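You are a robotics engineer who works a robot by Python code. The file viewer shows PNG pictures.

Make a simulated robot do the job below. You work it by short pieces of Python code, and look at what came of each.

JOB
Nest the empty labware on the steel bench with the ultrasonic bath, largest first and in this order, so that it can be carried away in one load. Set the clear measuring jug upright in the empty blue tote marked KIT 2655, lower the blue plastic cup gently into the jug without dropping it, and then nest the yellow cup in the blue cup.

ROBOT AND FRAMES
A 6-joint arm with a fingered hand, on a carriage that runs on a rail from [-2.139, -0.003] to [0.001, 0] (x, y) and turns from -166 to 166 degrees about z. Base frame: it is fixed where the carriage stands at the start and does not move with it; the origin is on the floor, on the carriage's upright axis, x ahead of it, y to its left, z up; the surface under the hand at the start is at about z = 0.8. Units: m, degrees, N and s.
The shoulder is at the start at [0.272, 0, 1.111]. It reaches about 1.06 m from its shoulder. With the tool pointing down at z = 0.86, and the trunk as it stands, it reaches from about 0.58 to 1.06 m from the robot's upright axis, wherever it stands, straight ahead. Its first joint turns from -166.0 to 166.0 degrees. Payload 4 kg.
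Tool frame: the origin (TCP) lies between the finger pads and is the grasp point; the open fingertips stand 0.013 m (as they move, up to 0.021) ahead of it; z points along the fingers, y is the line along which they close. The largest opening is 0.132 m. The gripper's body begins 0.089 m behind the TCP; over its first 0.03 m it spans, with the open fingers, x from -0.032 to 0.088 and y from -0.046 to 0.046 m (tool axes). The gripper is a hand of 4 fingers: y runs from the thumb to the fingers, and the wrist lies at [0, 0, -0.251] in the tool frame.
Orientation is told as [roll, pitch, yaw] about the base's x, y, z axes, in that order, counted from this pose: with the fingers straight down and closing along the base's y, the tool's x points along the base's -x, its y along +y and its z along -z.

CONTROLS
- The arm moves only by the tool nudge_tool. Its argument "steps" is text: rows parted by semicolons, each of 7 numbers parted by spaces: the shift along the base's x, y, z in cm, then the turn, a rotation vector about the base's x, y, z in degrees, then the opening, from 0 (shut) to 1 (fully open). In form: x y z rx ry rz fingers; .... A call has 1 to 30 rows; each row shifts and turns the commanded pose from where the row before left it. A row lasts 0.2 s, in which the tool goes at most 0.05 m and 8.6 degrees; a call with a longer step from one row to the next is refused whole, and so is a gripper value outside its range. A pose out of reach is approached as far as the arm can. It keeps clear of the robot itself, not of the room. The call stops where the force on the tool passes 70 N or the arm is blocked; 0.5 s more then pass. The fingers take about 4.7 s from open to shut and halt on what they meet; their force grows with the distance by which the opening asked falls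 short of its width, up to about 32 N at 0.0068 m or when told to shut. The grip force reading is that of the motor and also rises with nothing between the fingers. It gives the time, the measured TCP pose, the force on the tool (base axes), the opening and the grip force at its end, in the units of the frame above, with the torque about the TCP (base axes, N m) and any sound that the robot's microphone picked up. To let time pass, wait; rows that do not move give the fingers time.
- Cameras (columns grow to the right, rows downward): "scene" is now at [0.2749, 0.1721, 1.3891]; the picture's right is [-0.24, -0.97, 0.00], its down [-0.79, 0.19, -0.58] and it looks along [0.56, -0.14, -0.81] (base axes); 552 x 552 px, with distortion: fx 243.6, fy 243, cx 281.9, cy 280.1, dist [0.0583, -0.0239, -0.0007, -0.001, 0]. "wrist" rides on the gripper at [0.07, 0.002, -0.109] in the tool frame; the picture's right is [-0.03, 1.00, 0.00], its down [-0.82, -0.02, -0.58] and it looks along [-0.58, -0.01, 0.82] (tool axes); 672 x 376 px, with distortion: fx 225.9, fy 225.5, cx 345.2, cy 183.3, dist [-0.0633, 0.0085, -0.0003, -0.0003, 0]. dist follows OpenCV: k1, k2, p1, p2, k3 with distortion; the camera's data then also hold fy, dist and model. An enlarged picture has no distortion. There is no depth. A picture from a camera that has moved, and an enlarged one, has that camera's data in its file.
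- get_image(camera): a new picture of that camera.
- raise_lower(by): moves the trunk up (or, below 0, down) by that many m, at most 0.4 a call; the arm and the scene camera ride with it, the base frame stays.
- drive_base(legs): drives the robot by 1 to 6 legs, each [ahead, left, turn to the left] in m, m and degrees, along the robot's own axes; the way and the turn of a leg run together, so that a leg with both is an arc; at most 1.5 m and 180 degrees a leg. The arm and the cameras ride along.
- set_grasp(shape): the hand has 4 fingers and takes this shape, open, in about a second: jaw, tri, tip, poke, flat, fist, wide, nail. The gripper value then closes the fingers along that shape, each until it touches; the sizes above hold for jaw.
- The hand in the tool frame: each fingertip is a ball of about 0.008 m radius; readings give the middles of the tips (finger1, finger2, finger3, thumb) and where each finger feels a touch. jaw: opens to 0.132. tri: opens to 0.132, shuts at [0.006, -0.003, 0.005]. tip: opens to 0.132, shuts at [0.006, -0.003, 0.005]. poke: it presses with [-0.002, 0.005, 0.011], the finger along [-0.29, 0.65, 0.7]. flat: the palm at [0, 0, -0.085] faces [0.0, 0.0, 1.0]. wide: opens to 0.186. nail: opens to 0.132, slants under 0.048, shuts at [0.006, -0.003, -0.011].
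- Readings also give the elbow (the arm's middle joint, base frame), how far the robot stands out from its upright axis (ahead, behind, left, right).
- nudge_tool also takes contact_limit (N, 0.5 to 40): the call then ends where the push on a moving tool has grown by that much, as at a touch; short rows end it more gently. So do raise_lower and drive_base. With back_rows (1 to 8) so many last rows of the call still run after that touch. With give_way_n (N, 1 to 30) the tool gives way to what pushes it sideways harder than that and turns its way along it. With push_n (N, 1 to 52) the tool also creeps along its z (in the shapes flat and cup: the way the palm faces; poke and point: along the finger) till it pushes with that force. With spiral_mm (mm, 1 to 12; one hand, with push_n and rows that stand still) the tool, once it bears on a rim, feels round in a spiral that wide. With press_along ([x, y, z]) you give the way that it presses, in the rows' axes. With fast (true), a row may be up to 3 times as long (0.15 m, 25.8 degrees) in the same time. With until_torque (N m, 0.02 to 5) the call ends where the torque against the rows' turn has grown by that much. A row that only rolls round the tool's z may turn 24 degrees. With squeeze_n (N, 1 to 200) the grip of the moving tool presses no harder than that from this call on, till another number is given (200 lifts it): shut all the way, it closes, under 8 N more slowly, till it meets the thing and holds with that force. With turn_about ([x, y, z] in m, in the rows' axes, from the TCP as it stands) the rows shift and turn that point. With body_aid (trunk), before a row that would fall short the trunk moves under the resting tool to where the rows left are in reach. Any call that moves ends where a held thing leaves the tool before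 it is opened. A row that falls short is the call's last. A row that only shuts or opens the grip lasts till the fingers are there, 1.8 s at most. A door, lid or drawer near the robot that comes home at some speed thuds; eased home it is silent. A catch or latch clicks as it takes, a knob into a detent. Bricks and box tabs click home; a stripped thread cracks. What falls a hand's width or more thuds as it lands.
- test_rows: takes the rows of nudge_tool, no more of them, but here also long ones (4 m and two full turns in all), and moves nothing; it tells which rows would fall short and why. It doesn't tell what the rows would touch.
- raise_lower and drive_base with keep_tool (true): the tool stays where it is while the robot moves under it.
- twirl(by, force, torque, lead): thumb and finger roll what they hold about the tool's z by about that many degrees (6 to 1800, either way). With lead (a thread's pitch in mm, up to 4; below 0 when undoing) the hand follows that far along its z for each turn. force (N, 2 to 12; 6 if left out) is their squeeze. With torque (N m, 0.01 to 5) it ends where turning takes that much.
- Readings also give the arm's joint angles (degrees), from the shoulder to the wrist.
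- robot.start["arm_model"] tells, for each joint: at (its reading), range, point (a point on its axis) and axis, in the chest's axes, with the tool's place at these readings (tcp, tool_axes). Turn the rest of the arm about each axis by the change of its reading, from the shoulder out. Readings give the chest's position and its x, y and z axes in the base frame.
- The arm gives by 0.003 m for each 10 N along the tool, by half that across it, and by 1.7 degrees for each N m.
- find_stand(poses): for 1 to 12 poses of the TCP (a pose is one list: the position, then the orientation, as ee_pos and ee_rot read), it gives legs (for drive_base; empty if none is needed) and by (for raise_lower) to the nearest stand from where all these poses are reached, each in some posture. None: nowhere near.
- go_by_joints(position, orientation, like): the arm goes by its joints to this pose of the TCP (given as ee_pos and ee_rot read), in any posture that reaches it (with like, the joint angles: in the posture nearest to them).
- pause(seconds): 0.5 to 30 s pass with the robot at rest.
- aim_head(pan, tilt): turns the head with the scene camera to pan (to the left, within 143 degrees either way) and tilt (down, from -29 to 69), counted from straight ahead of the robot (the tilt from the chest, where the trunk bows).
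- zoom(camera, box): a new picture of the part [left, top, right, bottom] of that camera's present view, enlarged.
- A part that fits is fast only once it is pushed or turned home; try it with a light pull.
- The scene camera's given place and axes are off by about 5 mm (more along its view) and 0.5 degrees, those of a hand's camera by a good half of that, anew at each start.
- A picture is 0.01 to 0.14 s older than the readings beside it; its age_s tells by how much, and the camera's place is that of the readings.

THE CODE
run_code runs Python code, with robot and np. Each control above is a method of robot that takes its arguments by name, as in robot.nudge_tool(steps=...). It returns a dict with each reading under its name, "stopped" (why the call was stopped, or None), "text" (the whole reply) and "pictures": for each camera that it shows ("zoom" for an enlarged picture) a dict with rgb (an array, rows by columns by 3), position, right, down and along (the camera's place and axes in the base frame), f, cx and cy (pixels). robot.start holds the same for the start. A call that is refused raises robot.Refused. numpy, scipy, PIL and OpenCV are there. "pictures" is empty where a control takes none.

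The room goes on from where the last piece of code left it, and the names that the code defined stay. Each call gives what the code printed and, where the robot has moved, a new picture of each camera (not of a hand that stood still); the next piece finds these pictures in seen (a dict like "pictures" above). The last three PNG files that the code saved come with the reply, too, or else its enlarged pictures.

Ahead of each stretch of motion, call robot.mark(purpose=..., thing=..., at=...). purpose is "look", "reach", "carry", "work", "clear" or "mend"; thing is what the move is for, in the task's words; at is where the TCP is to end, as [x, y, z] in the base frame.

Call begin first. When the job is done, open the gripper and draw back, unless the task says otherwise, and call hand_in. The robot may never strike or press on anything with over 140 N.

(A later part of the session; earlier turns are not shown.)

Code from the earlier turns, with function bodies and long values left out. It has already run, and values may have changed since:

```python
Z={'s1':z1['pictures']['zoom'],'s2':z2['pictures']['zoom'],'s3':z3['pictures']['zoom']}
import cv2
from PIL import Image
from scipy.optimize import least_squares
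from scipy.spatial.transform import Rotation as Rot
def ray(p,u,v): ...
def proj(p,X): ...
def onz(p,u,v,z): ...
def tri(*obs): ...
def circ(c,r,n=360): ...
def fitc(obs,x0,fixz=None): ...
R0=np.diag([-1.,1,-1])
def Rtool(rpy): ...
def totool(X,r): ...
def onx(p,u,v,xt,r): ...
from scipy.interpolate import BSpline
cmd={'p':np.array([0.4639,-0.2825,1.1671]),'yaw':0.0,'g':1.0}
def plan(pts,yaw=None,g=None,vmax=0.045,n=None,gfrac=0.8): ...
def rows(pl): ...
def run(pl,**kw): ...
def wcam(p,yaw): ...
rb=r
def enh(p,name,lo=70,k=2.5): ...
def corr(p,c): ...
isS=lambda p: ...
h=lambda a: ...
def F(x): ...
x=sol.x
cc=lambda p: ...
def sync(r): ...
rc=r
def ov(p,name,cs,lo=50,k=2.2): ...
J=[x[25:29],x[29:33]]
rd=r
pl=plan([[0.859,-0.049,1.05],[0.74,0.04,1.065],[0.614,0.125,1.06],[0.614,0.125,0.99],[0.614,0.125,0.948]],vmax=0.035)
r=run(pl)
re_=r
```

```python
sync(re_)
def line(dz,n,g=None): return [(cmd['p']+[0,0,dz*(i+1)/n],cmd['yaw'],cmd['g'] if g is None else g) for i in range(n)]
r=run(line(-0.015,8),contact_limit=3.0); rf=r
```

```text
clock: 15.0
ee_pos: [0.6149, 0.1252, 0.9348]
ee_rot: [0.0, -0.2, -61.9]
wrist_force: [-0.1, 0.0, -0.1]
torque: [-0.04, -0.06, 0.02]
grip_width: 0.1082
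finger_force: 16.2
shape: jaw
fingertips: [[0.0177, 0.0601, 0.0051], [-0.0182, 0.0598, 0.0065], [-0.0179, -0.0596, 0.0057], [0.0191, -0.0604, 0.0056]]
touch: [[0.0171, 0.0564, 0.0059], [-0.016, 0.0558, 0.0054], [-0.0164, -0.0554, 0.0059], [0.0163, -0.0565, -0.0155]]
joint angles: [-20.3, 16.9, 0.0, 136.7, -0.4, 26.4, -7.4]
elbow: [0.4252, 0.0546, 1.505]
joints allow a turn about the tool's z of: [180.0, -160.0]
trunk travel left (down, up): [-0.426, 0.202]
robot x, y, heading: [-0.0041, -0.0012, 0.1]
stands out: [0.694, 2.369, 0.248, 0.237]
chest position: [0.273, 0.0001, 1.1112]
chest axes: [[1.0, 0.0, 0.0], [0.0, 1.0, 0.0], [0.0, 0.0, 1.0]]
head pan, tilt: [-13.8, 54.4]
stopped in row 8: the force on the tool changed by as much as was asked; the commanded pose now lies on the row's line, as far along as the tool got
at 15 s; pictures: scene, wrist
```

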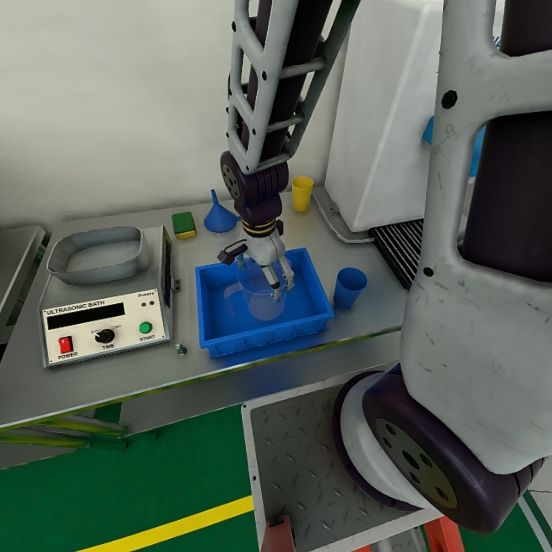

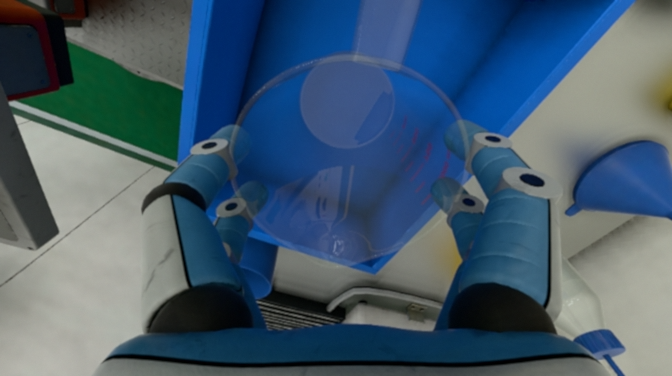

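```python
def Ro(yaw,tilt): return Rot.from_euler('xyz',[-tilt,0,yaw],degrees=True)
def sync(r): cmd.update(p=np.array(r['ee_pos']),R=Rot.from_euler('xyz',r['ee_rot'],degrees=True))
def plan2(pts,R=None,g=None,n=10,rw=(0,1),gw=(0,1)):
    C=np.array([cmd['p']]+[np.array(p,float) for p in pts]); k=min(2,len(C)-1)
    kn=np.r_[np.zeros(k),np.linspace(0,1,len(C)-k+1),np.ones(k)]
    X=BSpline(kn,C,k)(np.linspace(0,1,600)); L=np.r_[0,np.cumsum(np.linalg.norm(np.diff(X,axis=0),axis=1))]
    R=cmd['R'] if R is None else R; g=cmd['g'] if g is None else g; rv=(R*cmd['R'].inv()).as_rotvec()
    w=np.minimum(1,np.minimum(np.arange(1,n+1),np.arange(n,0,-1))/3); f=np.cumsum(w)/w.sum()
    Pp=np.stack([np.interp(f*L[-1],L,X[:,i]) for i in range(3)],1); u=lambda t,w_:np.clip((t-w_[0])/(w_[1]-w_[0]),0,1)
    return [(Pp[i],Rot.from_rotvec(rv*u(f[i],rw))*cmd['R'],cmd['g']+u((i+1)/n,gw)*(g-cmd['g'])) for i in range(n)]
def rows(pl):
    p,R=cmd['p'],cmd['R'];o=[]
    for q,Q,g in pl:
        d=(q-p)*100;v=(Q*R.inv()).as_rotvec(degrees=True);o.append(f"{d[0]:.3f} {d[1]:.3f} {d[2]:.3f} {v[0]:.3f} {v[1]:.3f} {v[2]:.3f} {g:.4f}");p,R=q,Q
    return '; '.join(o)
def brief(r): print('\n'.join(l for l in r['text'].split('\n') if not l.startswith(('elbow','joints allow','trunk','robot x','stands','chest','head'))))
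def run(pl,**kw):
    r=robot.nudge_tool(steps=rows(pl),**kw)
    cmd.update(p=np.array(pl[-1][0]),R=pl[-1][1],g=pl[-1][2])
    if r['stopped']: sync(r)
    brief(r); return r
def line(dz,n,g=None): return [(cmd['p']+[0,0,dz*(i+1)/n],cmd['R'],cmd['g'] if g is None else g) for i in range(n)]
for u_,v_ in [(402,431),(427,471),(457,507),(500,548),(545,590),(590,618),(640,628),(690,615),(740,597),(785,583),(826,565)]:
    X=onz(cc(Z['c1']),u_/2,v_/2,0.9442)[:2]-[0.8566,-0.049];print(round(np.degrees(np.arctan2(X[1],X[0]))),round(np.linalg.norm(X),4),end=' | ')
sync(rf)
BC=np.array([0.5812,-0.0883,0.900]); U=lambda yaw: np.array([np.sin(np.radians(yaw)),-np.cos(np.radians(yaw)),0])
pre=BC+0.030*U(-40)+[0,0,0.03]
cmd['g']=1.0
pl=plan2([[0.615,0.125,1.0],[0.585,0.0,1.0],pre+[0,0,0.06],pre],R=Ro(-40,12),g=0.19,n=21,rw=(0.15,0.95),gw=(0.17,1))
t=robot.test_rows(steps=rows(pl+[(pre-[0,0,0.04],Ro(-40,12),0.19)]))['text'];print(t)
if t.startswith('every'):
    robot.mark(purpose='clear',thing='clear measuring jug',at=[0.614,0.12,0.98])
    r=run([(cmd['p'],cmd['R'],1.0)])
    Z['g1']=robot.zoom(camera='wrist',box=[140,40,560,275])['pictures']['zoom']; rg=r
    robot.mark(purpose='reach',thing='blue plastic cup',at=list(pre-[0,0,0.038]))
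    r=run(pl); rh=r
    Z['h1']=robot.zoom(camera='wrist',box=[170,50,550,263])['pictures']['zoom']
    Z['hs']=robot.zoom(camera='scene',box=[300,210,410,320])['pictures']['zoom']
    Z['hj']=robot.zoom(camera='scene',box=[215,235,307,327])['pictures']['zoom']
    ov(Z['h1'],'h1.png',[np.r_[BC,.0369]],0,1.4);ov(Z['hs'],'hs.png',[np.r_[BC,.0369]],0,1.4);ov(Z['hj'],'hj.png',[[.6149,.1252,.948,.0595]],0,1.4)
```

```text
-140 0.0593 | -130 0.0593 | -120 0.0596 | -106 0.0612 | -93 0.0662 | -82 0.0705 | -72 0.0709 | -62 0.0657 | -51 0.0612 | -40 0.0601 | -30 0.0595 | every row is in reach
fingertips at the last pose, as now bent (base frame): [[0.585, -0.055, 0.871], [0.612, -0.078, 0.871], [0.537, -0.167, 0.896], [0.507, -0.145, 0.896]]
clock: 16.4
ee_pos: [0.6149, 0.1252, 0.9347]
ee_rot: [-0.1, -0.1, -61.9]
wrist_force: [0.3, -0.7, -0.2]
mean force: [-0.07, 0.24, 0.39]
torque: [0.03, 0.0, 0.03]
grip_width: 0.132
finger_force: 0.0
shape: jaw
fingertips: [[0.0177, 0.0736, 0.0057], [-0.0181, 0.0741, 0.006], [-0.0183, -0.0737, 0.006], [0.0189, -0.0742, 0.006]]
joint angles: [-20.2, 16.9, 0.0, 136.7, -0.3, 26.5, -7.5]
clock: 21.0
ee_pos: [0.5613, -0.1097, 0.9296]
ee_rot: [-11.7, 0.2, -40.3]
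wrist_force: [0.5, 0.1, 0.3]
torque: [0.02, 0.0, -0.02]
grip_width: 0.0243
finger_force: 0.1
shape: jaw
fingertips: [[0.0184, 0.021, 0.0047], [-0.0178, 0.0212, 0.0055], [-0.0173, -0.0196, 0.0048], [0.0188, -0.0188, 0.0054]]
joint angles: [12.5, 15.5, 0.0, 142.3, -21.2, 29.5, -43.2]
at 21 s; pictures: scene, wrist, h1.png, hs.png, hj.png
```

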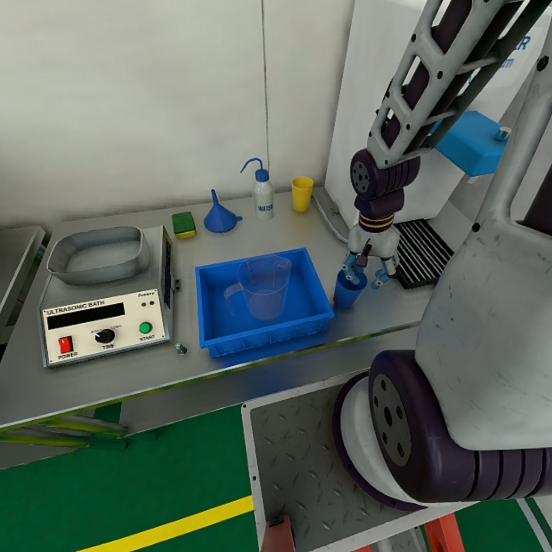

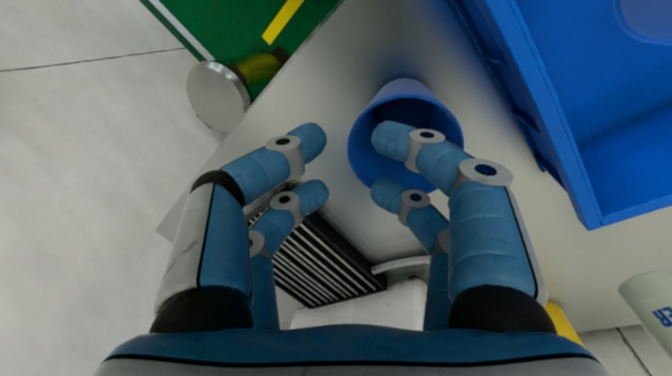

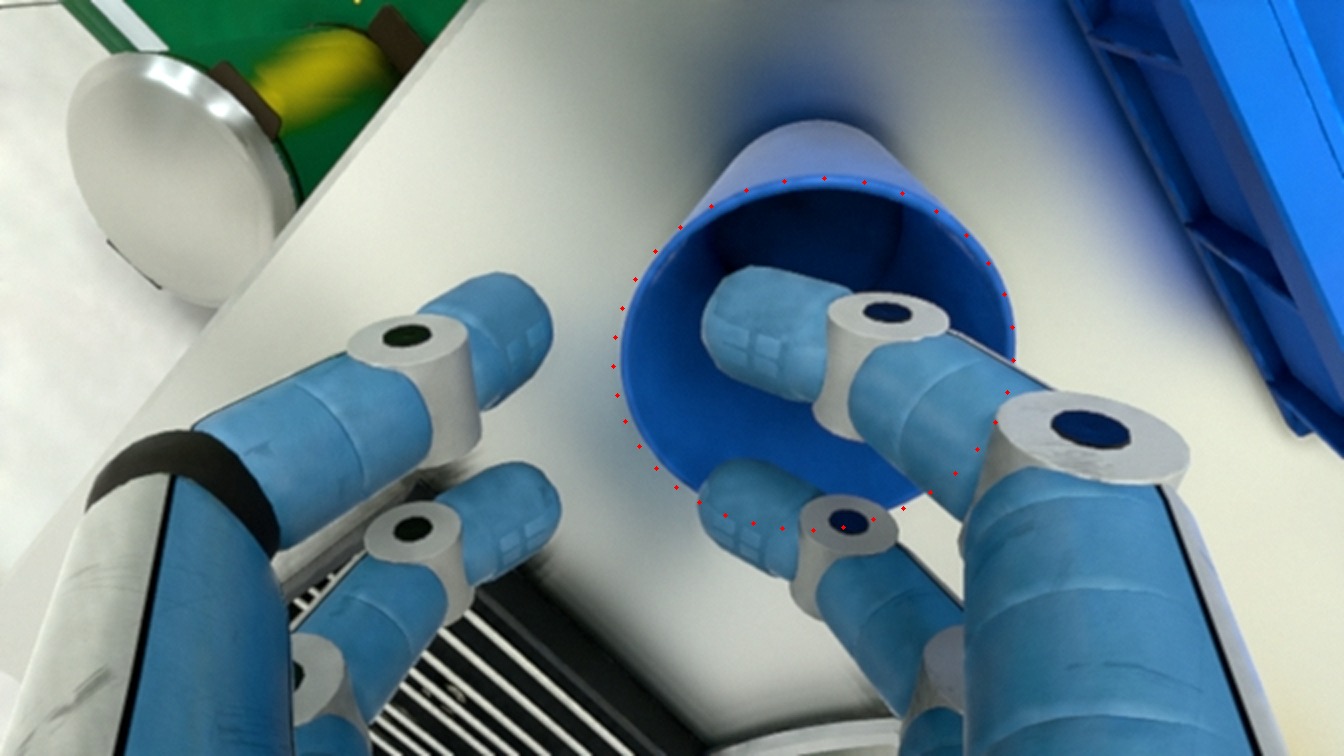

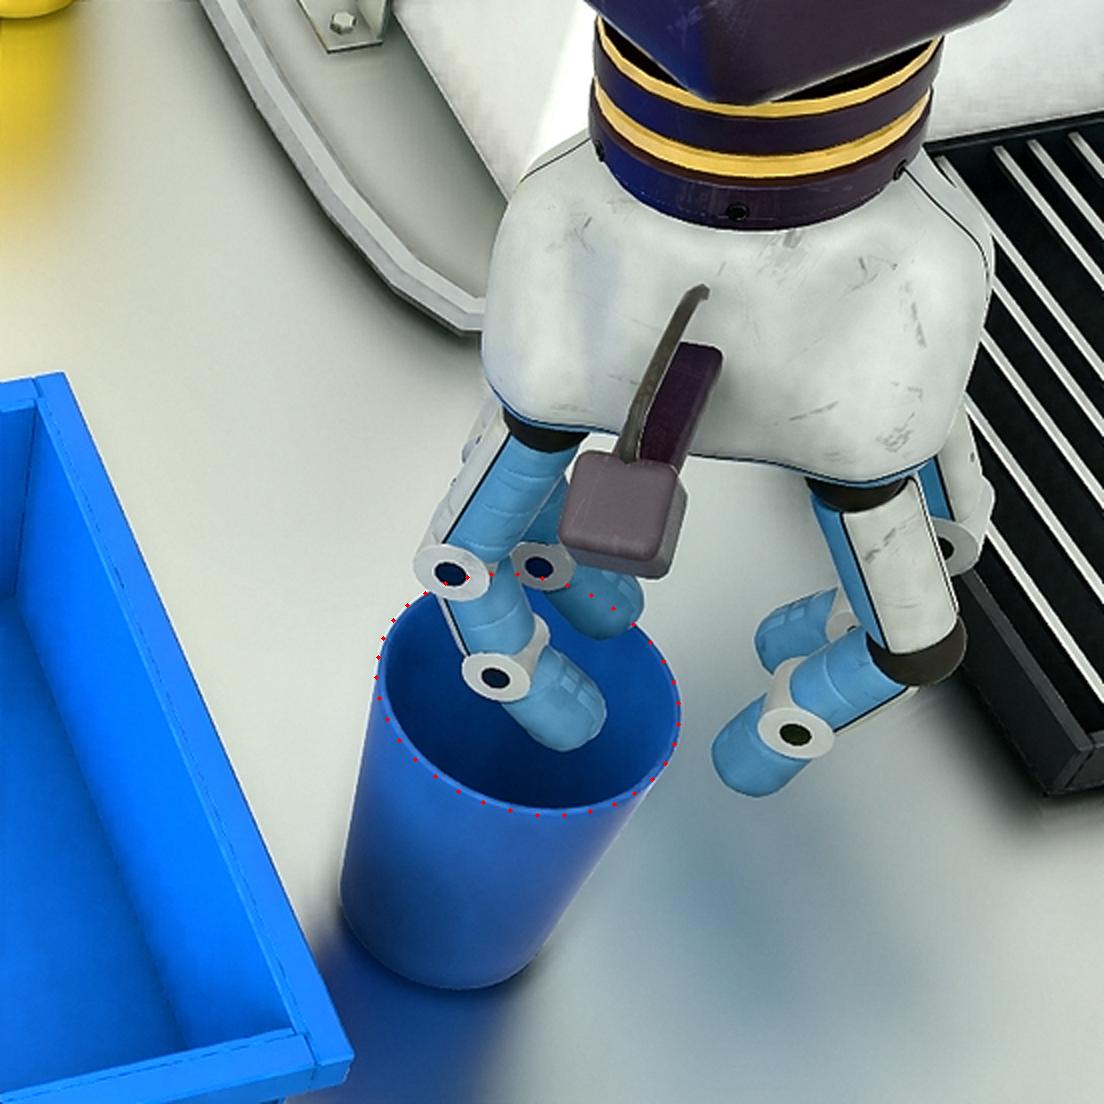

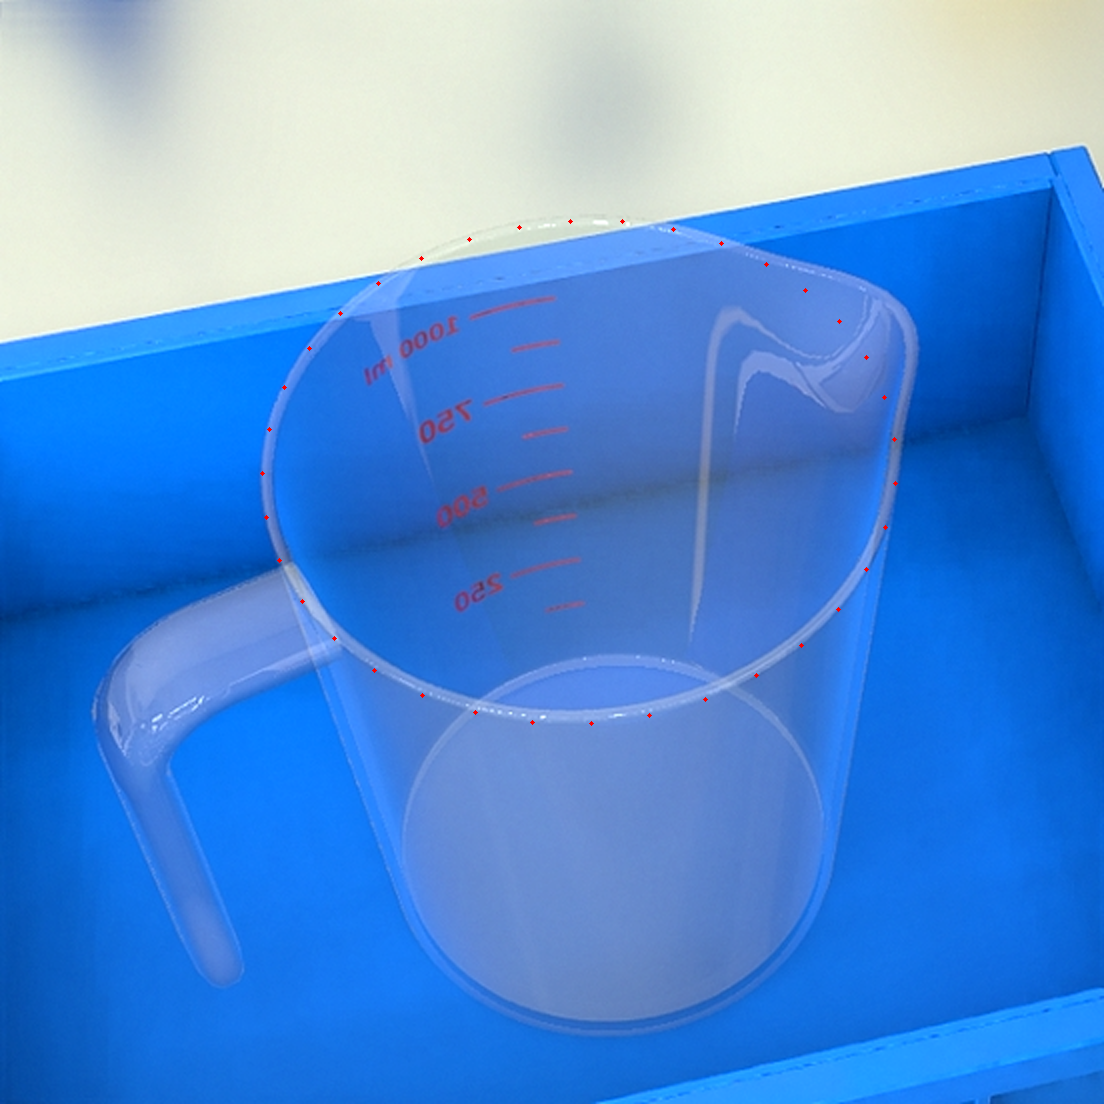

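```python
for n,a,b in [('f1 distal',(887,313),(494,678)),('f1 mid',(1091,429),(450,573)),('f2 distal',(848,522),(537,567)),('th distal',(407,335),(795,734)),('f3 mid',(283,675),(936,548))]:
    X,e=tri((cc(Z['h1']),a[0]/2,a[1]/2),(cc(Z['hs']),b[0]/2,b[1]/2)); print(n,e,totool(X,rh))
print('f3 distal',onx(cc(Z['h1']),413/2,528/2,-0.011,rh),'th mid',onx(cc(Z['hs']),918/2,643/2,0.018,rh))
print('knuckle radius',onx(cc(Z['h1']),1190/2,455/2,0.026,rh),onx(cc(Z['h1']),997/2,418/2,0.026,rh),'distal',onx(cc(Z['h1']),949/2,322/2,0.025,rh),onx(cc(Z['h1']),828/2,312/2,0.025,rh))
bo=h([(620,355),(630,300),(665,243),(740,193),(825,177),(900,191),(965,232),(1005,290),(640,435),(680,483),(905,503)])
bi=h([(630,355),(672,250),(745,203),(825,188),(897,201),(957,240)])
for z in (.898,.9,.902): print(z,fitc([(cc(Z['h1']),bo)],[.58,-.088,z,.037],z),fitc([(cc(Z['h1']),bi)],[.58,-.088,z,.037],z))
bs_=h([(378,670),(390,628),(420,595),(395,738),(440,778),(510,809),(580,815),(640,792),(675,750),(682,710),(665,660)])
print(fitc([(cc(Z['h1']),bo),(cc(Z['hs']),bs_)],[.58,-.088,.9,.037]))
jo=h([(262,480),(275,400),(330,318),(420,254),(520,220),(600,215),(285,565),(345,648),(430,698),(530,721),(620,722),(720,694),(810,642),(870,570),(897,490)])
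jf=h([(403,845),(430,755),(500,688),(600,661),(700,676),(780,735),(823,830),(795,930),(720,995),(620,1022),(520,1005),(440,940)])
print(fitc([(cc(Z['hj']),jo)],[.615,.125,.948,.059],.948),fitc([(cc(Z['hj']),jf)],[.615,.125,.806,.047],.8063))
ov(Z['g1'],'g1.png',[[.6149,.1252,.948,.0595],[.6149,.1252,.8063,.0475]],0,1.6)
```

```text
f1 distal [0.0002, 0.0002] [ 0.0266  0.0358 -0.012 ]
f1 mid [0.0003, 0.0003] [ 0.0274  0.0463 -0.0441]
f2 distal [0.0003, 0.0003] [-0.0067  0.0352 -0.0151]
th distal [0.0012, 0.0012] [ 0.0241 -0.0293 -0.0121]
f3 mid [0.0009, 0.0009] [-0.0163 -0.048  -0.0362]
f3 distal [-0.011  -0.035  -0.0087] th mid [ 0.018  -0.0497 -0.0435]
knuckle radius [ 0.026   0.0546 -0.0463] [ 0.026   0.0396 -0.0388] distal [ 0.025   0.0445 -0.0121] [ 0.025   0.0295 -0.0077]
0.898 (array([ 0.5819, -0.0879,  0.8939,  0.0368]), np.float64(0.00026053496863278486)) (array([ 0.5813, -0.0876,  0.898 ,  0.0345]), np.float64(0.00025605174954509285))
0.9 (array([ 0.581 , -0.0874, -0.1749,  0.0363]), np.float64(0.00025667706726033995)) (array([ 0.5805, -0.087 ,  0.9   ,  0.034 ]), np.float64(0.0002522577577033641))
0.902 (array([ 0.5802, -0.0868,  0.901 ,  0.0357]), np.float64(0.0002528212020666831)) (array([ 0.5797, -0.0864,  0.902 ,  0.0335]), np.float64(0.0002484710475121679))
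(array([ 0.5812, -0.0882,  0.8997,  0.0367]), np.float64(0.001266305231798097))
(array([0.6155, 0.1246, 0.9474, 0.0602]), np.float64(0.0006949992386361056)) (array([0.6149, 0.1247, 0.806 , 0.0474]), np.float64(0.0010359067170241515))
at 21 s; pictures: g1.png
```

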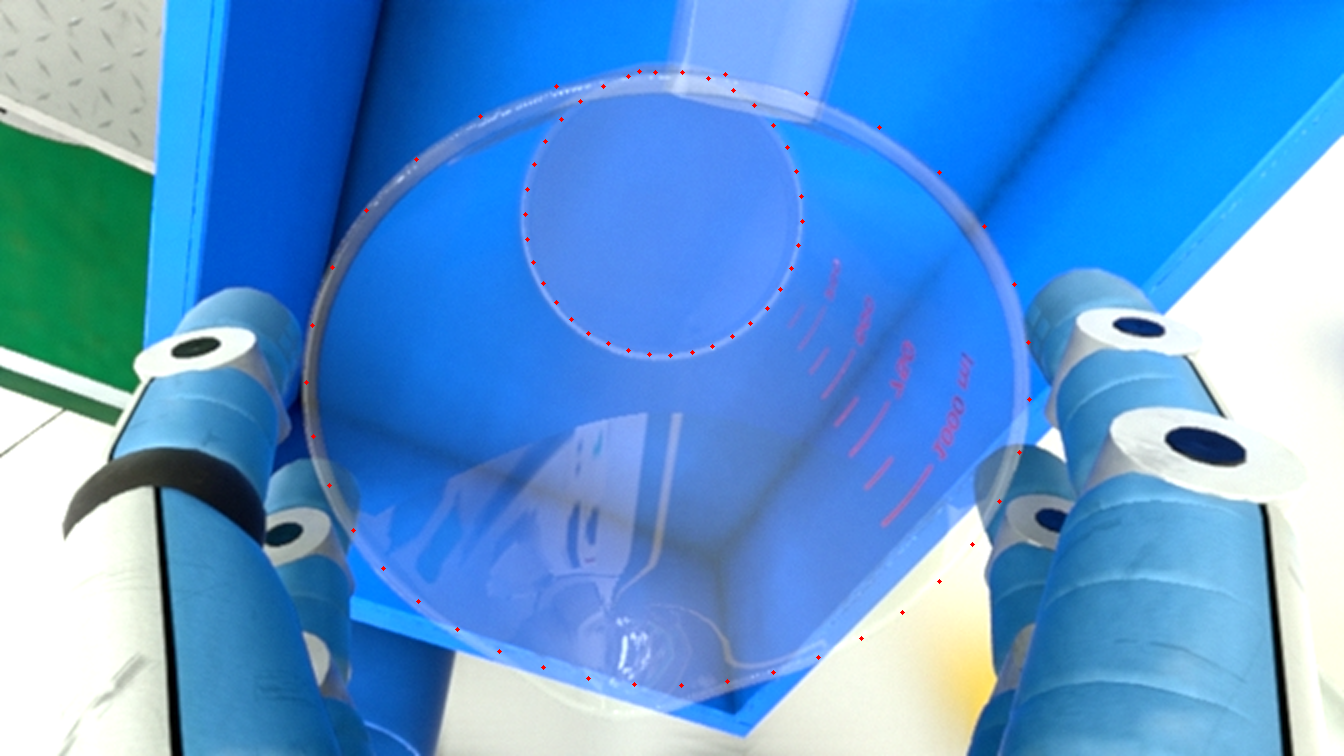

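```python
BC=np.array([0.581,-0.0877,0.900]); JC=np.array([0.6152,0.1248])
sync(rh)
gp=BC+0.028*U(-40)+[0,0,-0.007]
robot.mark(purpose='reach',thing='blue plastic cup',at=list(gp))
r=run(plan2([gp],R=Ro(-40,16),g=0.12,n=4))
if np.linalg.norm(np.array(r['ee_pos'])-gp)<0.0035 and not r['stopped']:
    r=run([(cmd['p'],cmd['R'],0.0)],squeeze_n=14)
ri=r;print(gp)
Z['i1']=robot.zoom(camera='wrist',box=[170,50,550,263])['pictures']['zoom']
Z['is']=robot.zoom(camera='scene',box=[300,220,410,330])['pictures']['zoom']
ov(Z['i1'],'h1.png',[np.r_[BC,.0367]],0,1.4);ov(Z['is'],'hs.png',[np.r_[BC,.0367],[*BC[:2],.8,.0283]],0,1.4)
```

```text
clock: 22.3
ee_pos: [0.5635, -0.1111, 0.894]
ee_rot: [-16.3, -0.1, -39.9]
wrist_force: [0.0, 0.3, -0.1]
torque: [0.0, 0.0, -0.01]
grip_width: 0.0146
finger_force: 0.1
shape: jaw
fingertips: [[0.0174, 0.0162, 0.0064], [-0.0177, 0.0168, 0.006], [-0.0183, -0.016, 0.0046], [0.0189, -0.0153, 0.0053]]
joint angles: [9.3, 22.6, 0.0, 141.7, -31.5, 27.7, -29.9]
clock: 23.6
ee_pos: [0.5638, -0.1097, 0.8957]
ee_rot: [-15.9, -0.1, -39.8]
wrist_force: [-0.2, 1.7, 3.9]
mean force: [0.26, 0.35, 1.27]
torque: [0.23, -0.11, 0.0]
grip_width: 0.0029
finger_force: 14.6
shape: jaw
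fingertips: [[0.0184, 0.0095, 0.0056], [-0.0177, 0.0081, 0.0049], [-0.0184, -0.0098, 0.0049], [0.0193, -0.0093, 0.0046]]
touch: [[0.023, 0.0079, 0.0132], [-0.0235, 0.0072, 0.013], [-0.0159, -0.005, 0.0039], [0.0162, -0.0053, 0.0036]]
joint angles: [9.5, 22.4, 0.0, 141.7, -30.9, 27.4, -30.6]
[ 0.563  -0.1091  0.893 ]
at 24 s; pictures: scene, wrist, h1.png, hs.png
```

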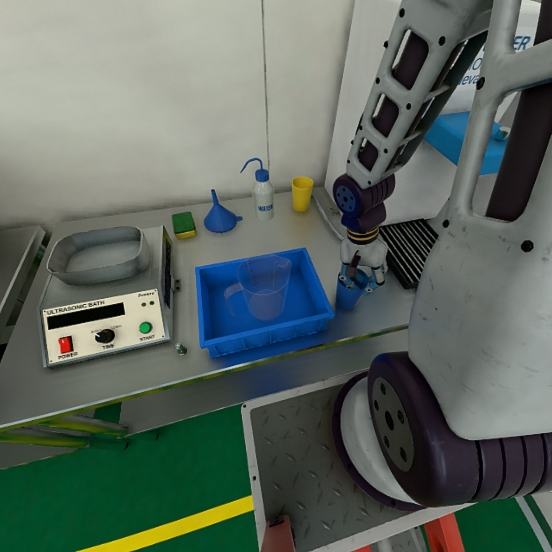

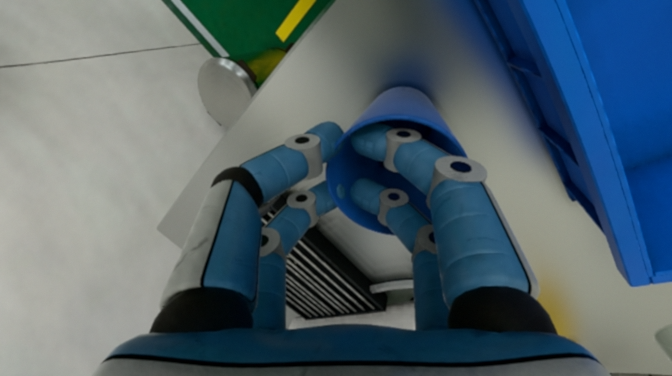

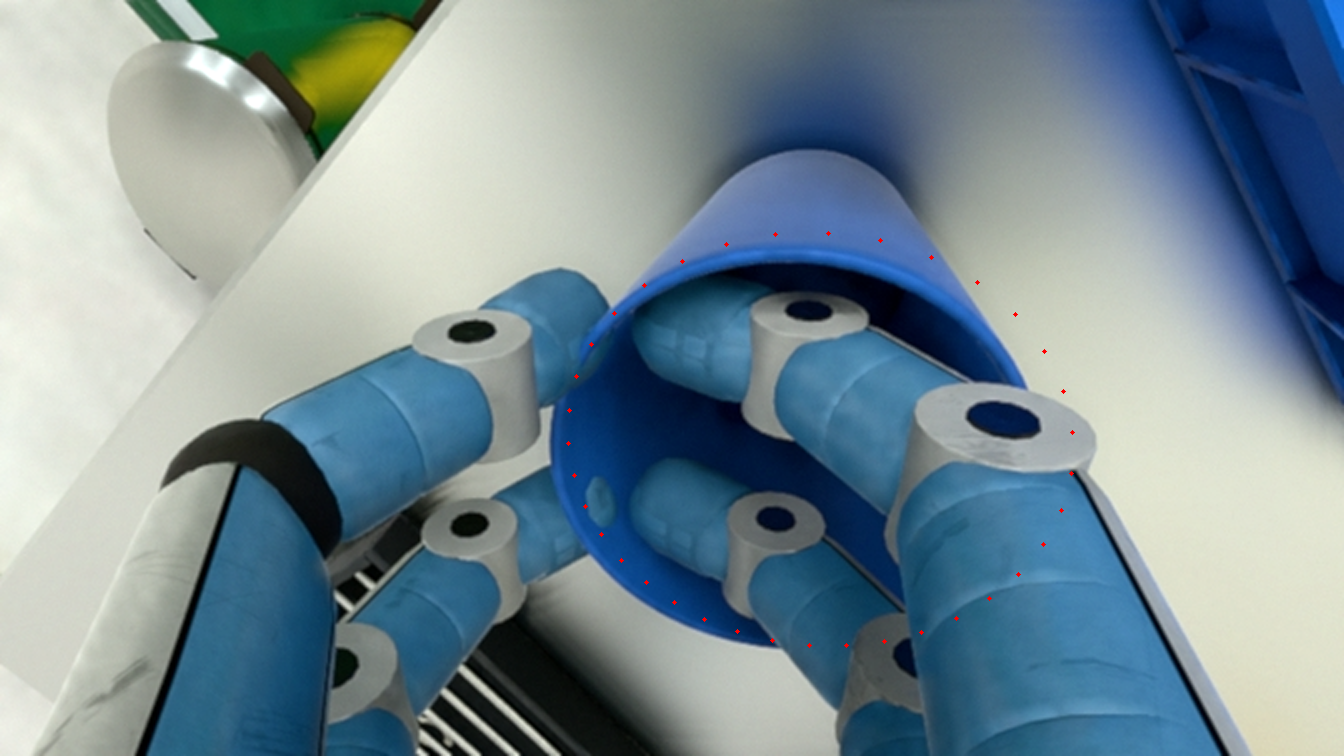

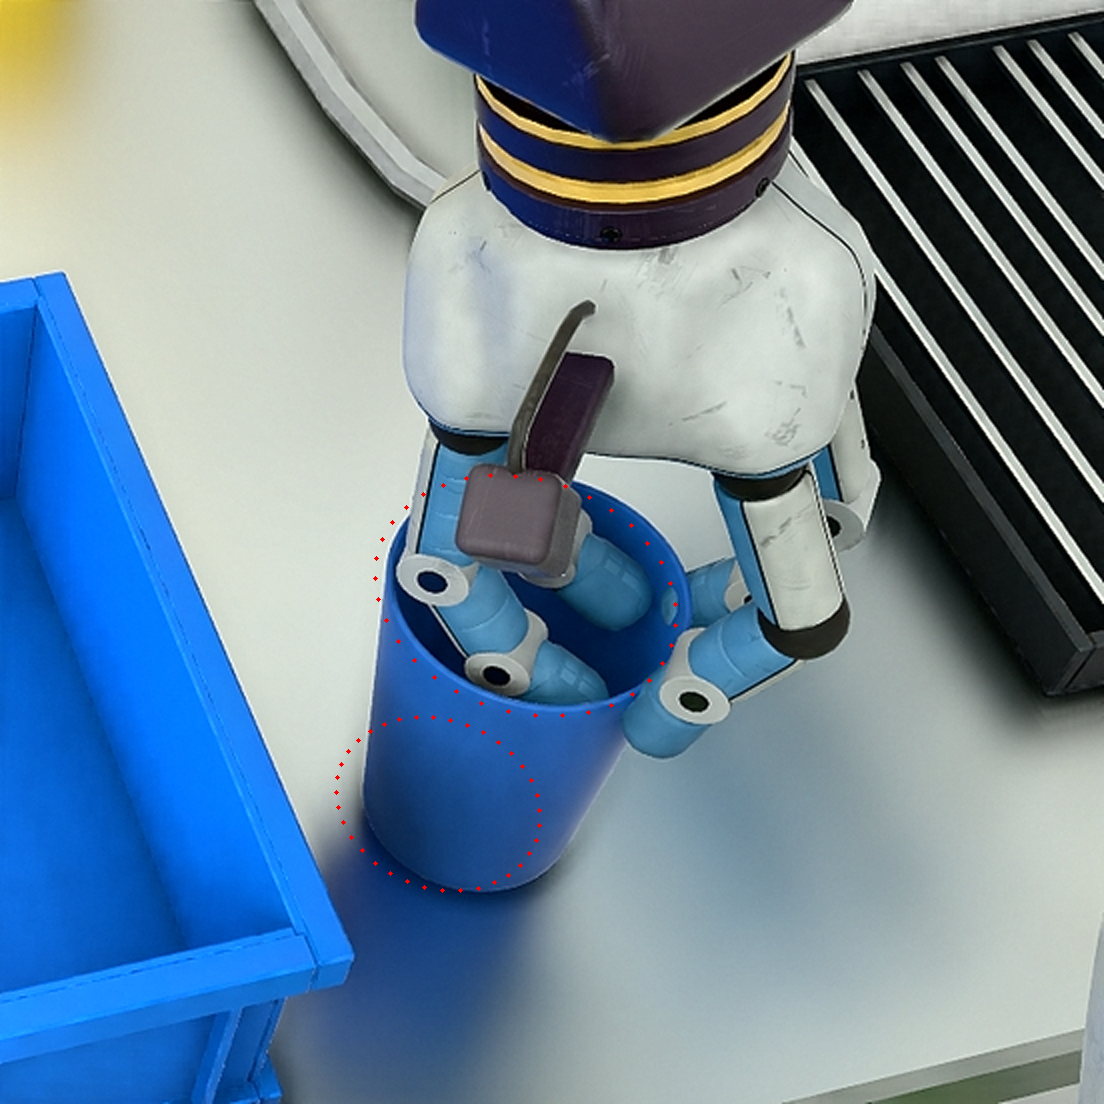

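```python
robot.mark(purpose='carry',thing='blue plastic cup',at=[0.619,0.110,0.905])
r=run(plan2([cmd['p']+[0,0,0.025]],n=4)); rj=r
Z['j1']=robot.zoom(camera='wrist',box=[170,50,550,263])['pictures']['zoom']
Z['js']=robot.zoom(camera='scene',box=[300,220,410,330])['pictures']['zoom']
enh(Z['j1'],'h1.png',0,1.4);enh(Z['js'],'hs.png',0,1.4)
```

```text
clock: 24.7
ee_pos: [0.5619, -0.1076, 0.9172]
ee_rot: [-16.3, -0.1, -39.8]
wrist_force: [-0.1, 0.7, -0.5]
torque: [0.03, 0.01, 0.0]
grip_width: 0.0027
finger_force: 14.1
shape: jaw
fingertips: [[0.0178, 0.009, 0.0049], [-0.0177, 0.0081, 0.0049], [-0.0182, -0.0066, 0.0045], [0.0192, -0.0058, 0.0043]]
touch: [[0.023, 0.0056, 0.0069], [-0.0222, 0.0052, 0.0075], [-0.0149, -0.002, 0.003], [0.0167, -0.0023, 0.0036]]
joint angles: [9.3, 18.9, 0.0, 141.4, -27.9, 31.1, -34.0]
at 25 s; pictures: scene, wrist, h1.png, hs.png
```

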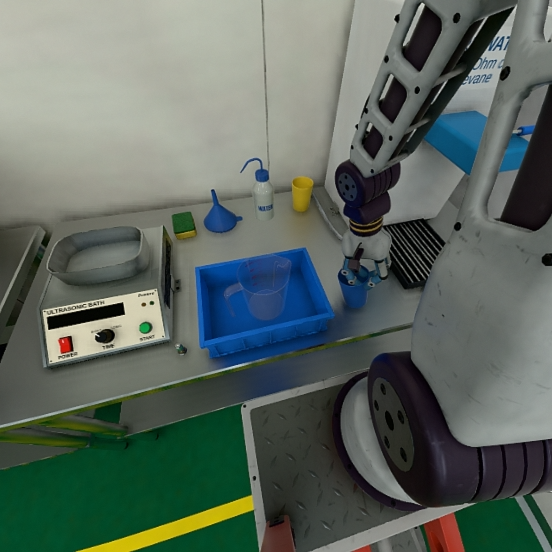

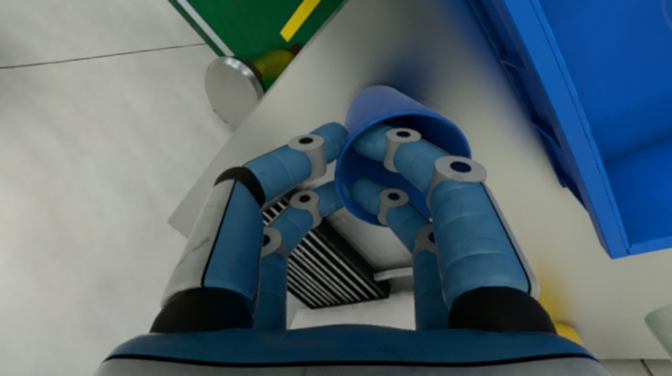

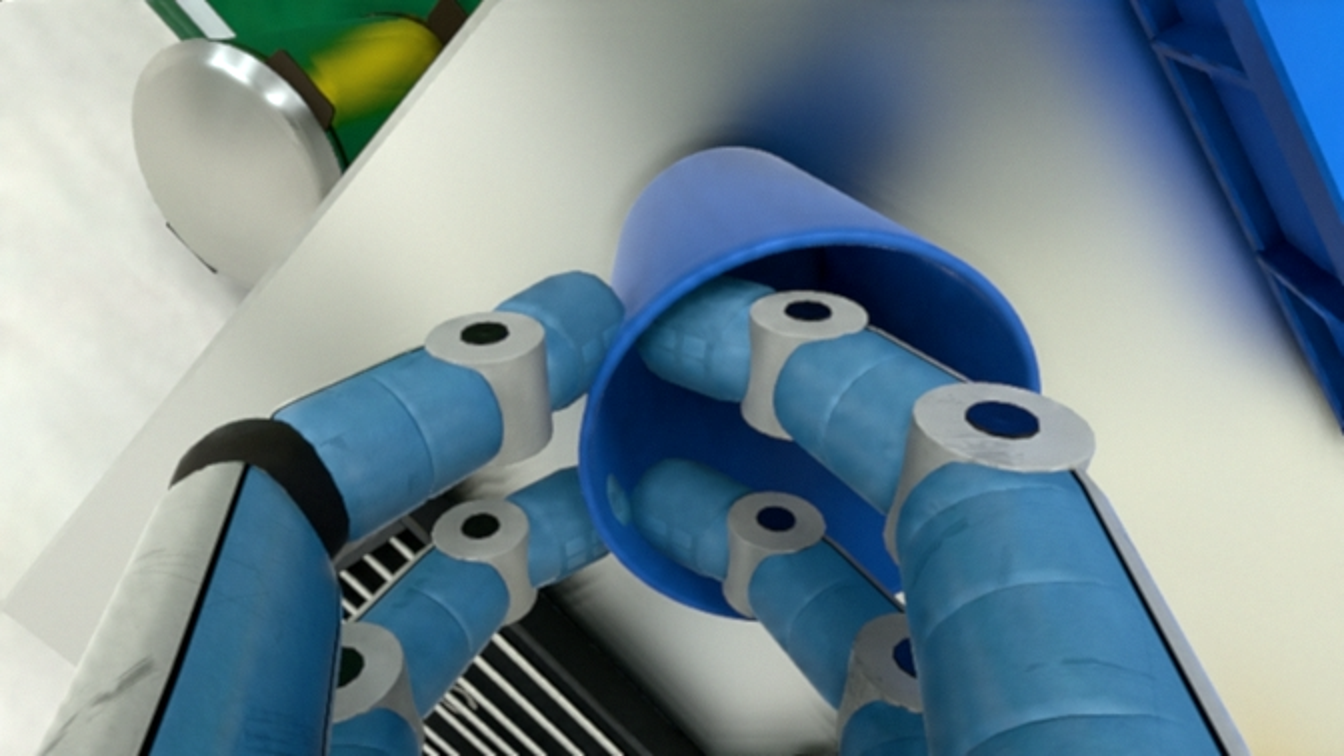

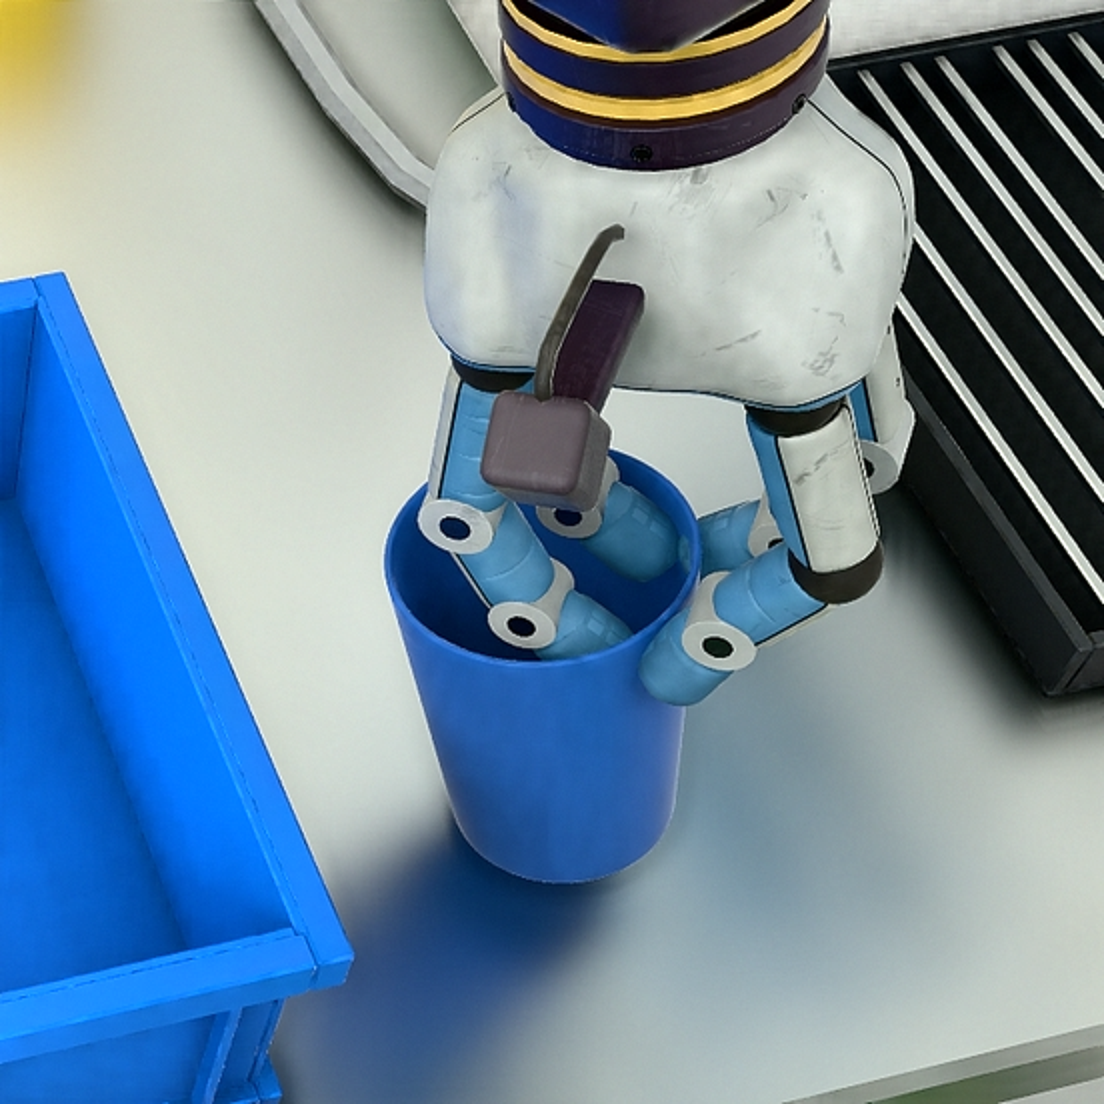

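```python
RR,RB,HC=0.0367,0.0283,0.099
def ring(c,a,r,n=240):
    a=a/np.linalg.norm(a);e1=np.cross(a,[1,0,0]);e1/=np.linalg.norm(e1);e2=np.cross(a,e1);t=np.linspace(0,2*np.pi,n,endpoint=False)[:,None]
    return c+r*(np.cos(t)*e1+np.sin(t)*e2)
def fitcup(obs,c0):
    def f(x):
        a=np.r_[x[3],x[4],1];a/=np.linalg.norm(a);res=[]
        for p,kind,pp in obs:
            q=proj(cc(p),ring(x[:3],a,RR) if kind=='rim' else ring(x[:3]-a*HC,a,RB))
            for w in pp:
                i=np.argmin(np.linalg.norm(q-w,axis=1));t=q[(i+1)%len(q)]-q[i-1];t/=np.linalg.norm(t);d=w-q[i];res.append(d[0]*t[1]-d[1]*t[0])
        return res
    r=least_squares(f,np.r_[c0,0,0],x_scale=[.001]*3+[.01]*2,diff_step=None);a=np.r_[r.x[3:],1];a/=np.linalg.norm(a)
    print('rim centre',r.x[:3],'axis',a,'tilt',np.degrees(np.arccos(a[2])).round(1),'rms px',np.sqrt(np.mean(r.fun**2)).round(2));return r.x[:3],a
c,a=fitcup([(Z['j1'],'rim',h([(580,450),(592,385),(645,310),(730,250),(830,228),(920,238),(990,283),(1030,340),(590,520),(635,580),(720,616)])),
 (Z['j1'],'base',h([(630,212),(670,168),(730,146),(770,153)])),
 (Z['js'],'rim',h([(384,560),(395,517),(425,485),(400,607),(450,649),(530,668),(610,657),(680,610),(701,555),(685,495),(630,455)])),
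 (Z['js'],'base',h([(460,830),(500,868),(565,883),(630,868),(668,830)]))],[.58,-.088,.92])
ct=totool(c,rj); at=Rtool(rj['ee_rot']).T@a; print('in tool',ct,at,np.degrees(np.arctan2(at[1],-at[2])))
for n,a_,b in [('f1 distal',(808,310),(519,625)),('f1 mid',(1001,419),(454,526)),('th distal',(484,333),(717,646))]:
    X,e=tri((cc(Z['j1']),a_[0]/2,a_[1]/2),(cc(Z['js']),b[0]/2,b[1]/2)); print(n,e,totool(X,rj))
print('f3',onx(cc(Z['j1']),480/2,525/2,-0.009,rj),onx(cc(Z['j1']),343/2,664/2,-0.009,rj),'f2',onx(cc(Z['j1']),776/2,518/2,-0.009,rj),onx(cc(Z['j1']),913/2,655/2,-0.009,rj),'th mid',onx(cc(Z['js']),836/2,562/2,0.018,rj))
```

```text
rim centre [ 0.5815 -0.0879  0.9158] axis [0.1838 0.2387 0.9535] tilt 17.5 rms px 0.89
in tool [-0.0024  0.0269 -0.0064] [ 0.0099  0.0213 -0.9997] 1.2205860192268954
f1 distal [0.0004, 0.0004] [ 0.0248  0.024  -0.0103]
f1 mid [0.0006, 0.0006] [ 0.0242  0.038  -0.0399]
th distal [0.0002, 0.0002] [ 0.0246 -0.02   -0.0152]
f3 [-0.009  -0.0253 -0.0134] [-0.009  -0.0387 -0.0416] f2 [-0.009   0.0219 -0.0131] [-0.009   0.0344 -0.0416] th mid [ 0.018  -0.0427 -0.0421]
at 25 s; pictures: none, as the robot has not moved
```

```python
def fing(o=0):
    F_={'f1':[(.018,.009+o,.005),(.018,.0235+.8*o,-.011),(.018,.038+.6*o,-.041),(.018,.033,-.086)],'f2':[(-.018,.009+o,.005),(-.018,.0235+.8*o,-.011),(-.018,.038+.6*o,-.041),(-.018,.033,-.086)],
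    'f3':[(-.018,-.007-o,.005),(-.018,-.024-.8*o,-.012),(-.018,-.0385-.6*o,-.041),(-.018,-.033,-.086)],'th':[(.019,-.006-o,.005),(.019,-.020-.8*o,-.015),(.018,-.0427-.6*o,-.042),(.018,-.033,-.086)]}
    return {k:np.concatenate([np.linspace(v[i],v[i+1],15) for i in range(3)]) for k,v in F_.items()}
ZF,ZR=0.8063,0.948
def jugclear(X,spout=False):
    d=X[:,:2]-JC;r=np.linalg.norm(d,axis=1);z=X[:,2]
    w=0.0475+(0.0572-0.0475)*(np.minimum(z,ZR)-ZF)/(ZR-ZF)
    if spout: w=w+0.0115*np.exp(-((np.degrees(np.arctan2(d[:,1],d[:,0]))+77)/20)**2)*np.clip((z-ZR+0.022)/0.022,0,1)**2
    return np.where(z<=ZR,w-r,np.where(r<w+0.003,np.hypot(np.maximum(w-r,0),z-ZR),np.hypot(r-w-0.003,z-ZR)))
def state(yaw,tilt,off,up,ct,at,o=0,spout=False,side=0.001):
    M=Ro(yaw,tilt).as_matrix()@R0
    cup=np.concatenate([ring(ct-at*HC*t,at,RR+(RB-RR)*t,60) for t in np.linspace(0,1,11)])@M.T
    p=np.r_[JC,0]+off*U(yaw)+side*M[:,0];p[2]=ZF-cup[:,2].min()+up
    cl={k:round(1000*float(jugclear(v@M.T+p,spout).min()-0.0088),1) for k,v in fing(o).items()}
    k=jugclear(cup+p);cl['rim']=round(1000*float(k[:60].min()),1);cl['body']=round(1000*float(k[300:].min()),1)
    return p,cl
for tilt in (6,8,10,12,14,16):
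    for off in (0.013,0.016,0.019):
        p,cl=state(13,tilt,off,0,ct,at);print(tilt,off,p,cl,state(13,tilt,off,0,ct,at,0.003,True)[1]['th'])
```

```text
6 0.013 [0.6171 0.1119 0.9045] {'f1': 13.2, 'f2': 14.3, 'f3': -1.5, 'th': -5.0, 'rim': 3.2, 'body': 10.1} -2.7
6 0.016 [0.6178 0.109  0.9045] {'f1': 15.7, 'f2': 16.8, 'f3': -4.2, 'th': -7.4, 'rim': 6.2, 'body': 13.0} -4.7
6 0.019 [0.6185 0.1061 0.9045] {'f1': 18.0, 'f2': 19.3, 'f3': -6.8, 'th': -9.2, 'rim': 9.2, 'body': 15.2} -7.0
8 0.013 [0.6171 0.1119 0.9059] {'f1': 12.1, 'f2': 13.2, 'f3': 0.7, 'th': -2.4, 'rim': 3.2, 'body': 11.8} -0.4
8 0.016 [0.6178 0.109  0.9059] {'f1': 14.6, 'f2': 15.7, 'f3': -2.0, 'th': -4.7, 'rim': 6.2, 'body': 14.5} -2.4
8 0.019 [0.6185 0.1061 0.9059] {'f1': 17.1, 'f2': 18.3, 'f3': -4.7, 'th': -7.2, 'rim': 9.2, 'body': 12.5} -4.7
10 0.013 [0.6171 0.1119 0.9073] {'f1': 11.1, 'f2': 12.1, 'f3': 2.8, 'th': 0.1, 'rim': 3.3, 'body': 13.5} 1.7
10 0.016 [0.6178 0.109  0.9073] {'f1': 13.6, 'f2': 14.7, 'f3': 0.1, 'th': -2.3, 'rim': 6.3, 'body': 12.5} -0.4
10 0.019 [0.6185 0.1061 0.9073] {'f1': 16.1, 'f2': 17.2, 'f3': -2.7, 'th': -4.8, 'rim': 9.3, 'body': 9.6} -2.5
12 0.013 [0.6171 0.1119 0.9085] {'f1': 9.9, 'f2': 10.8, 'f3': 4.7, 'th': 2.4, 'rim': 3.5, 'body': 12.5} 3.7
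12 0.016 [0.6178 0.109  0.9085] {'f1': 12.5, 'f2': 13.5, 'f3': 2.0, 'th': -0.1, 'rim': 6.4, 'body': 9.6} 1.6
12 0.019 [0.6185 0.1061 0.9085] {'f1': 15.0, 'f2': 16.0, 'f3': -0.8, 'th': -2.5, 'rim': 9.4, 'body': 6.7} -0.6
14 0.013 [0.6171 0.1119 0.9095] {'f1': 8.6, 'f2': 9.5, 'f3': 6.4, 'th': 4.5, 'rim': 3.7, 'body': 9.6} 5.5
14 0.016 [0.6178 0.109  0.9095] {'f1': 11.2, 'f2': 12.2, 'f3': 3.7, 'th': 2.0, 'rim': 6.7, 'body': 6.7} 3.3
14 0.019 [0.6185 0.1061 0.9095] {'f1': 13.7, 'f2': 14.8, 'f3': 1.0, 'th': -0.5, 'rim': 9.6, 'body': 3.8} 1.2
16 0.013 [0.6171 0.1119 0.9105] {'f1': 7.3, 'f2': 8.2, 'f3': 8.0, 'th': 6.5, 'rim': 4.0, 'body': 6.8} 7.1
16 0.016 [0.6178 0.109  0.9105] {'f1': 9.9, 'f2': 10.8, 'f3': 5.3, 'th': 4.0, 'rim': 7.0, 'body': 3.8} 4.9
16 0.019 [0.6185 0.1061 0.9105] {'f1': 12.5, 'f2': 13.4, 'f3': 2.6, 'th': 1.4, 'rim': 9.9, 'body': 0.8} 2.8
at 25 s; pictures: none, as the robot has not moved
```

```python
pT,_=state(13,12,0.0135,0,ct,at)
robot.mark(purpose='carry',thing='blue plastic cup',at=list(pT))
p0=cmd['p']
pl=plan2([[p0[0]+.005,p0[1],1.07],[0.595,0.0,1.085],[pT[0],pT[1]-.002,1.09],[pT[0],pT[1]-.002,1.02],[pT[0],pT[1]-.002,0.968]],R=Ro(13,12),n=17,rw=(0.12,0.8))
for p,Q,_ in pl:
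    M=Q.as_matrix()@R0; cup=np.concatenate([ring(ct-at*HC*t,at,RR+(RB-RR)*t,60) for t in np.linspace(0,1,11)])@M.T+p
    print(p,round(float(np.hypot(np.linalg.norm(cup[:,:2]-JC,axis=1)-0.059,cup[:,2]-ZR).min()),3))
t=robot.test_rows(steps=rows(pl+[(pT,Ro(13,12),0)]))['text'];print(t)
if t.startswith('every'):
    r=run(pl); rk=r
    Z['k1']=robot.zoom(camera='wrist',box=[170,50,550,263])['pictures']['zoom']
    Z['ks']=robot.zoom(camera='scene',box=[215,220,325,330])['pictures']['zoom']
    def ov2(p,name,r,ct,at,extra=(),k=1.5):
        im=np.clip(p['rgb'].astype(float)*k,0,255).astype(np.uint8); im=cv2.resize(im,None,fx=2,fy=2,interpolation=cv2.INTER_CUBIC)
        M=Rtool(r['ee_rot']);L=[(ring(ct,at,RR,36)@M.T+r['ee_pos'],(0,255,0)),(ring(ct-at*HC,at,RB,36)@M.T+r['ee_pos'],(0,255,0)),(circ([*JC,ZR],.0597,36),(255,0,0))]+[(circ(e[:3],e[3],36),(255,0,255)) for e in extra]
        for X,col in L:
            for u,v in proj(cc(p),X): cv2.circle(im,(int(round(u*2)),int(round(v*2))),2,col,-1)
        Image.fromarray(im).save(name)
    ov2(Z['k1'],'h1.png',rk,ct,at);ov2(Z['ks'],'hs.png',rk,ct,at)
```

```text
[ 0.5633 -0.1091  0.9281] 0.126
[ 0.5641 -0.1085  0.9483] 0.122
[ 0.5656 -0.1064  0.9785] 0.121
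[ 0.5677 -0.1021  1.0084] 0.123
[ 0.5706 -0.0942  1.0375] 0.125
[ 0.575  -0.0796  1.0635] 0.119
[ 0.5816 -0.0543  1.0775] 0.098
[ 0.5886 -0.025   1.0812] 0.071
[0.5954 0.0044 1.0841] 0.047
[0.6018 0.0339 1.0864] 0.036
[0.6079 0.0636 1.0877] 0.041
[0.6138 0.0926 1.0823] 0.042
[0.6172 0.1092 1.059 ] 0.03
[0.6173 0.1094 1.0286] 0.022
[0.6173 0.1094 0.9983] 0.024
[0.6173 0.1094 0.9781] 0.017
[0.6173 0.1094 0.968 ] 0.014
every row is in reach
fingertips at the last pose, as now bent (base frame): [[0.598, 0.115, 0.902], [0.633, 0.122, 0.902], [0.637, 0.108, 0.906], [0.601, 0.099, 0.906]]
clock: 28.6
ee_pos: [0.6165, 0.1091, 0.968]
ee_rot: [-12.3, -0.2, 13.0]
wrist_force: [0.2, 0.3, -0.8]
torque: [0.0, -0.02, -0.05]
grip_width: 0.0026
finger_force: 14.2
shape: jaw
fingertips: [[0.0178, 0.009, 0.0049], [-0.0177, 0.0081, 0.0049], [-0.0182, -0.0066, 0.0045], [0.0192, -0.0058, 0.0043]]
touch: [[0.022, 0.0064, 0.0069], [-0.0218, 0.004, 0.0073], [-0.0166, -0.0024, 0.0044], [0.0172, -0.002, 0.0038]]
joint angles: [-25.9, 13.5, 0.0, 135.1, -20.9, 35.8, -59.7]
at 29 s; pictures: scene, wrist, h1.png, hs.png
```

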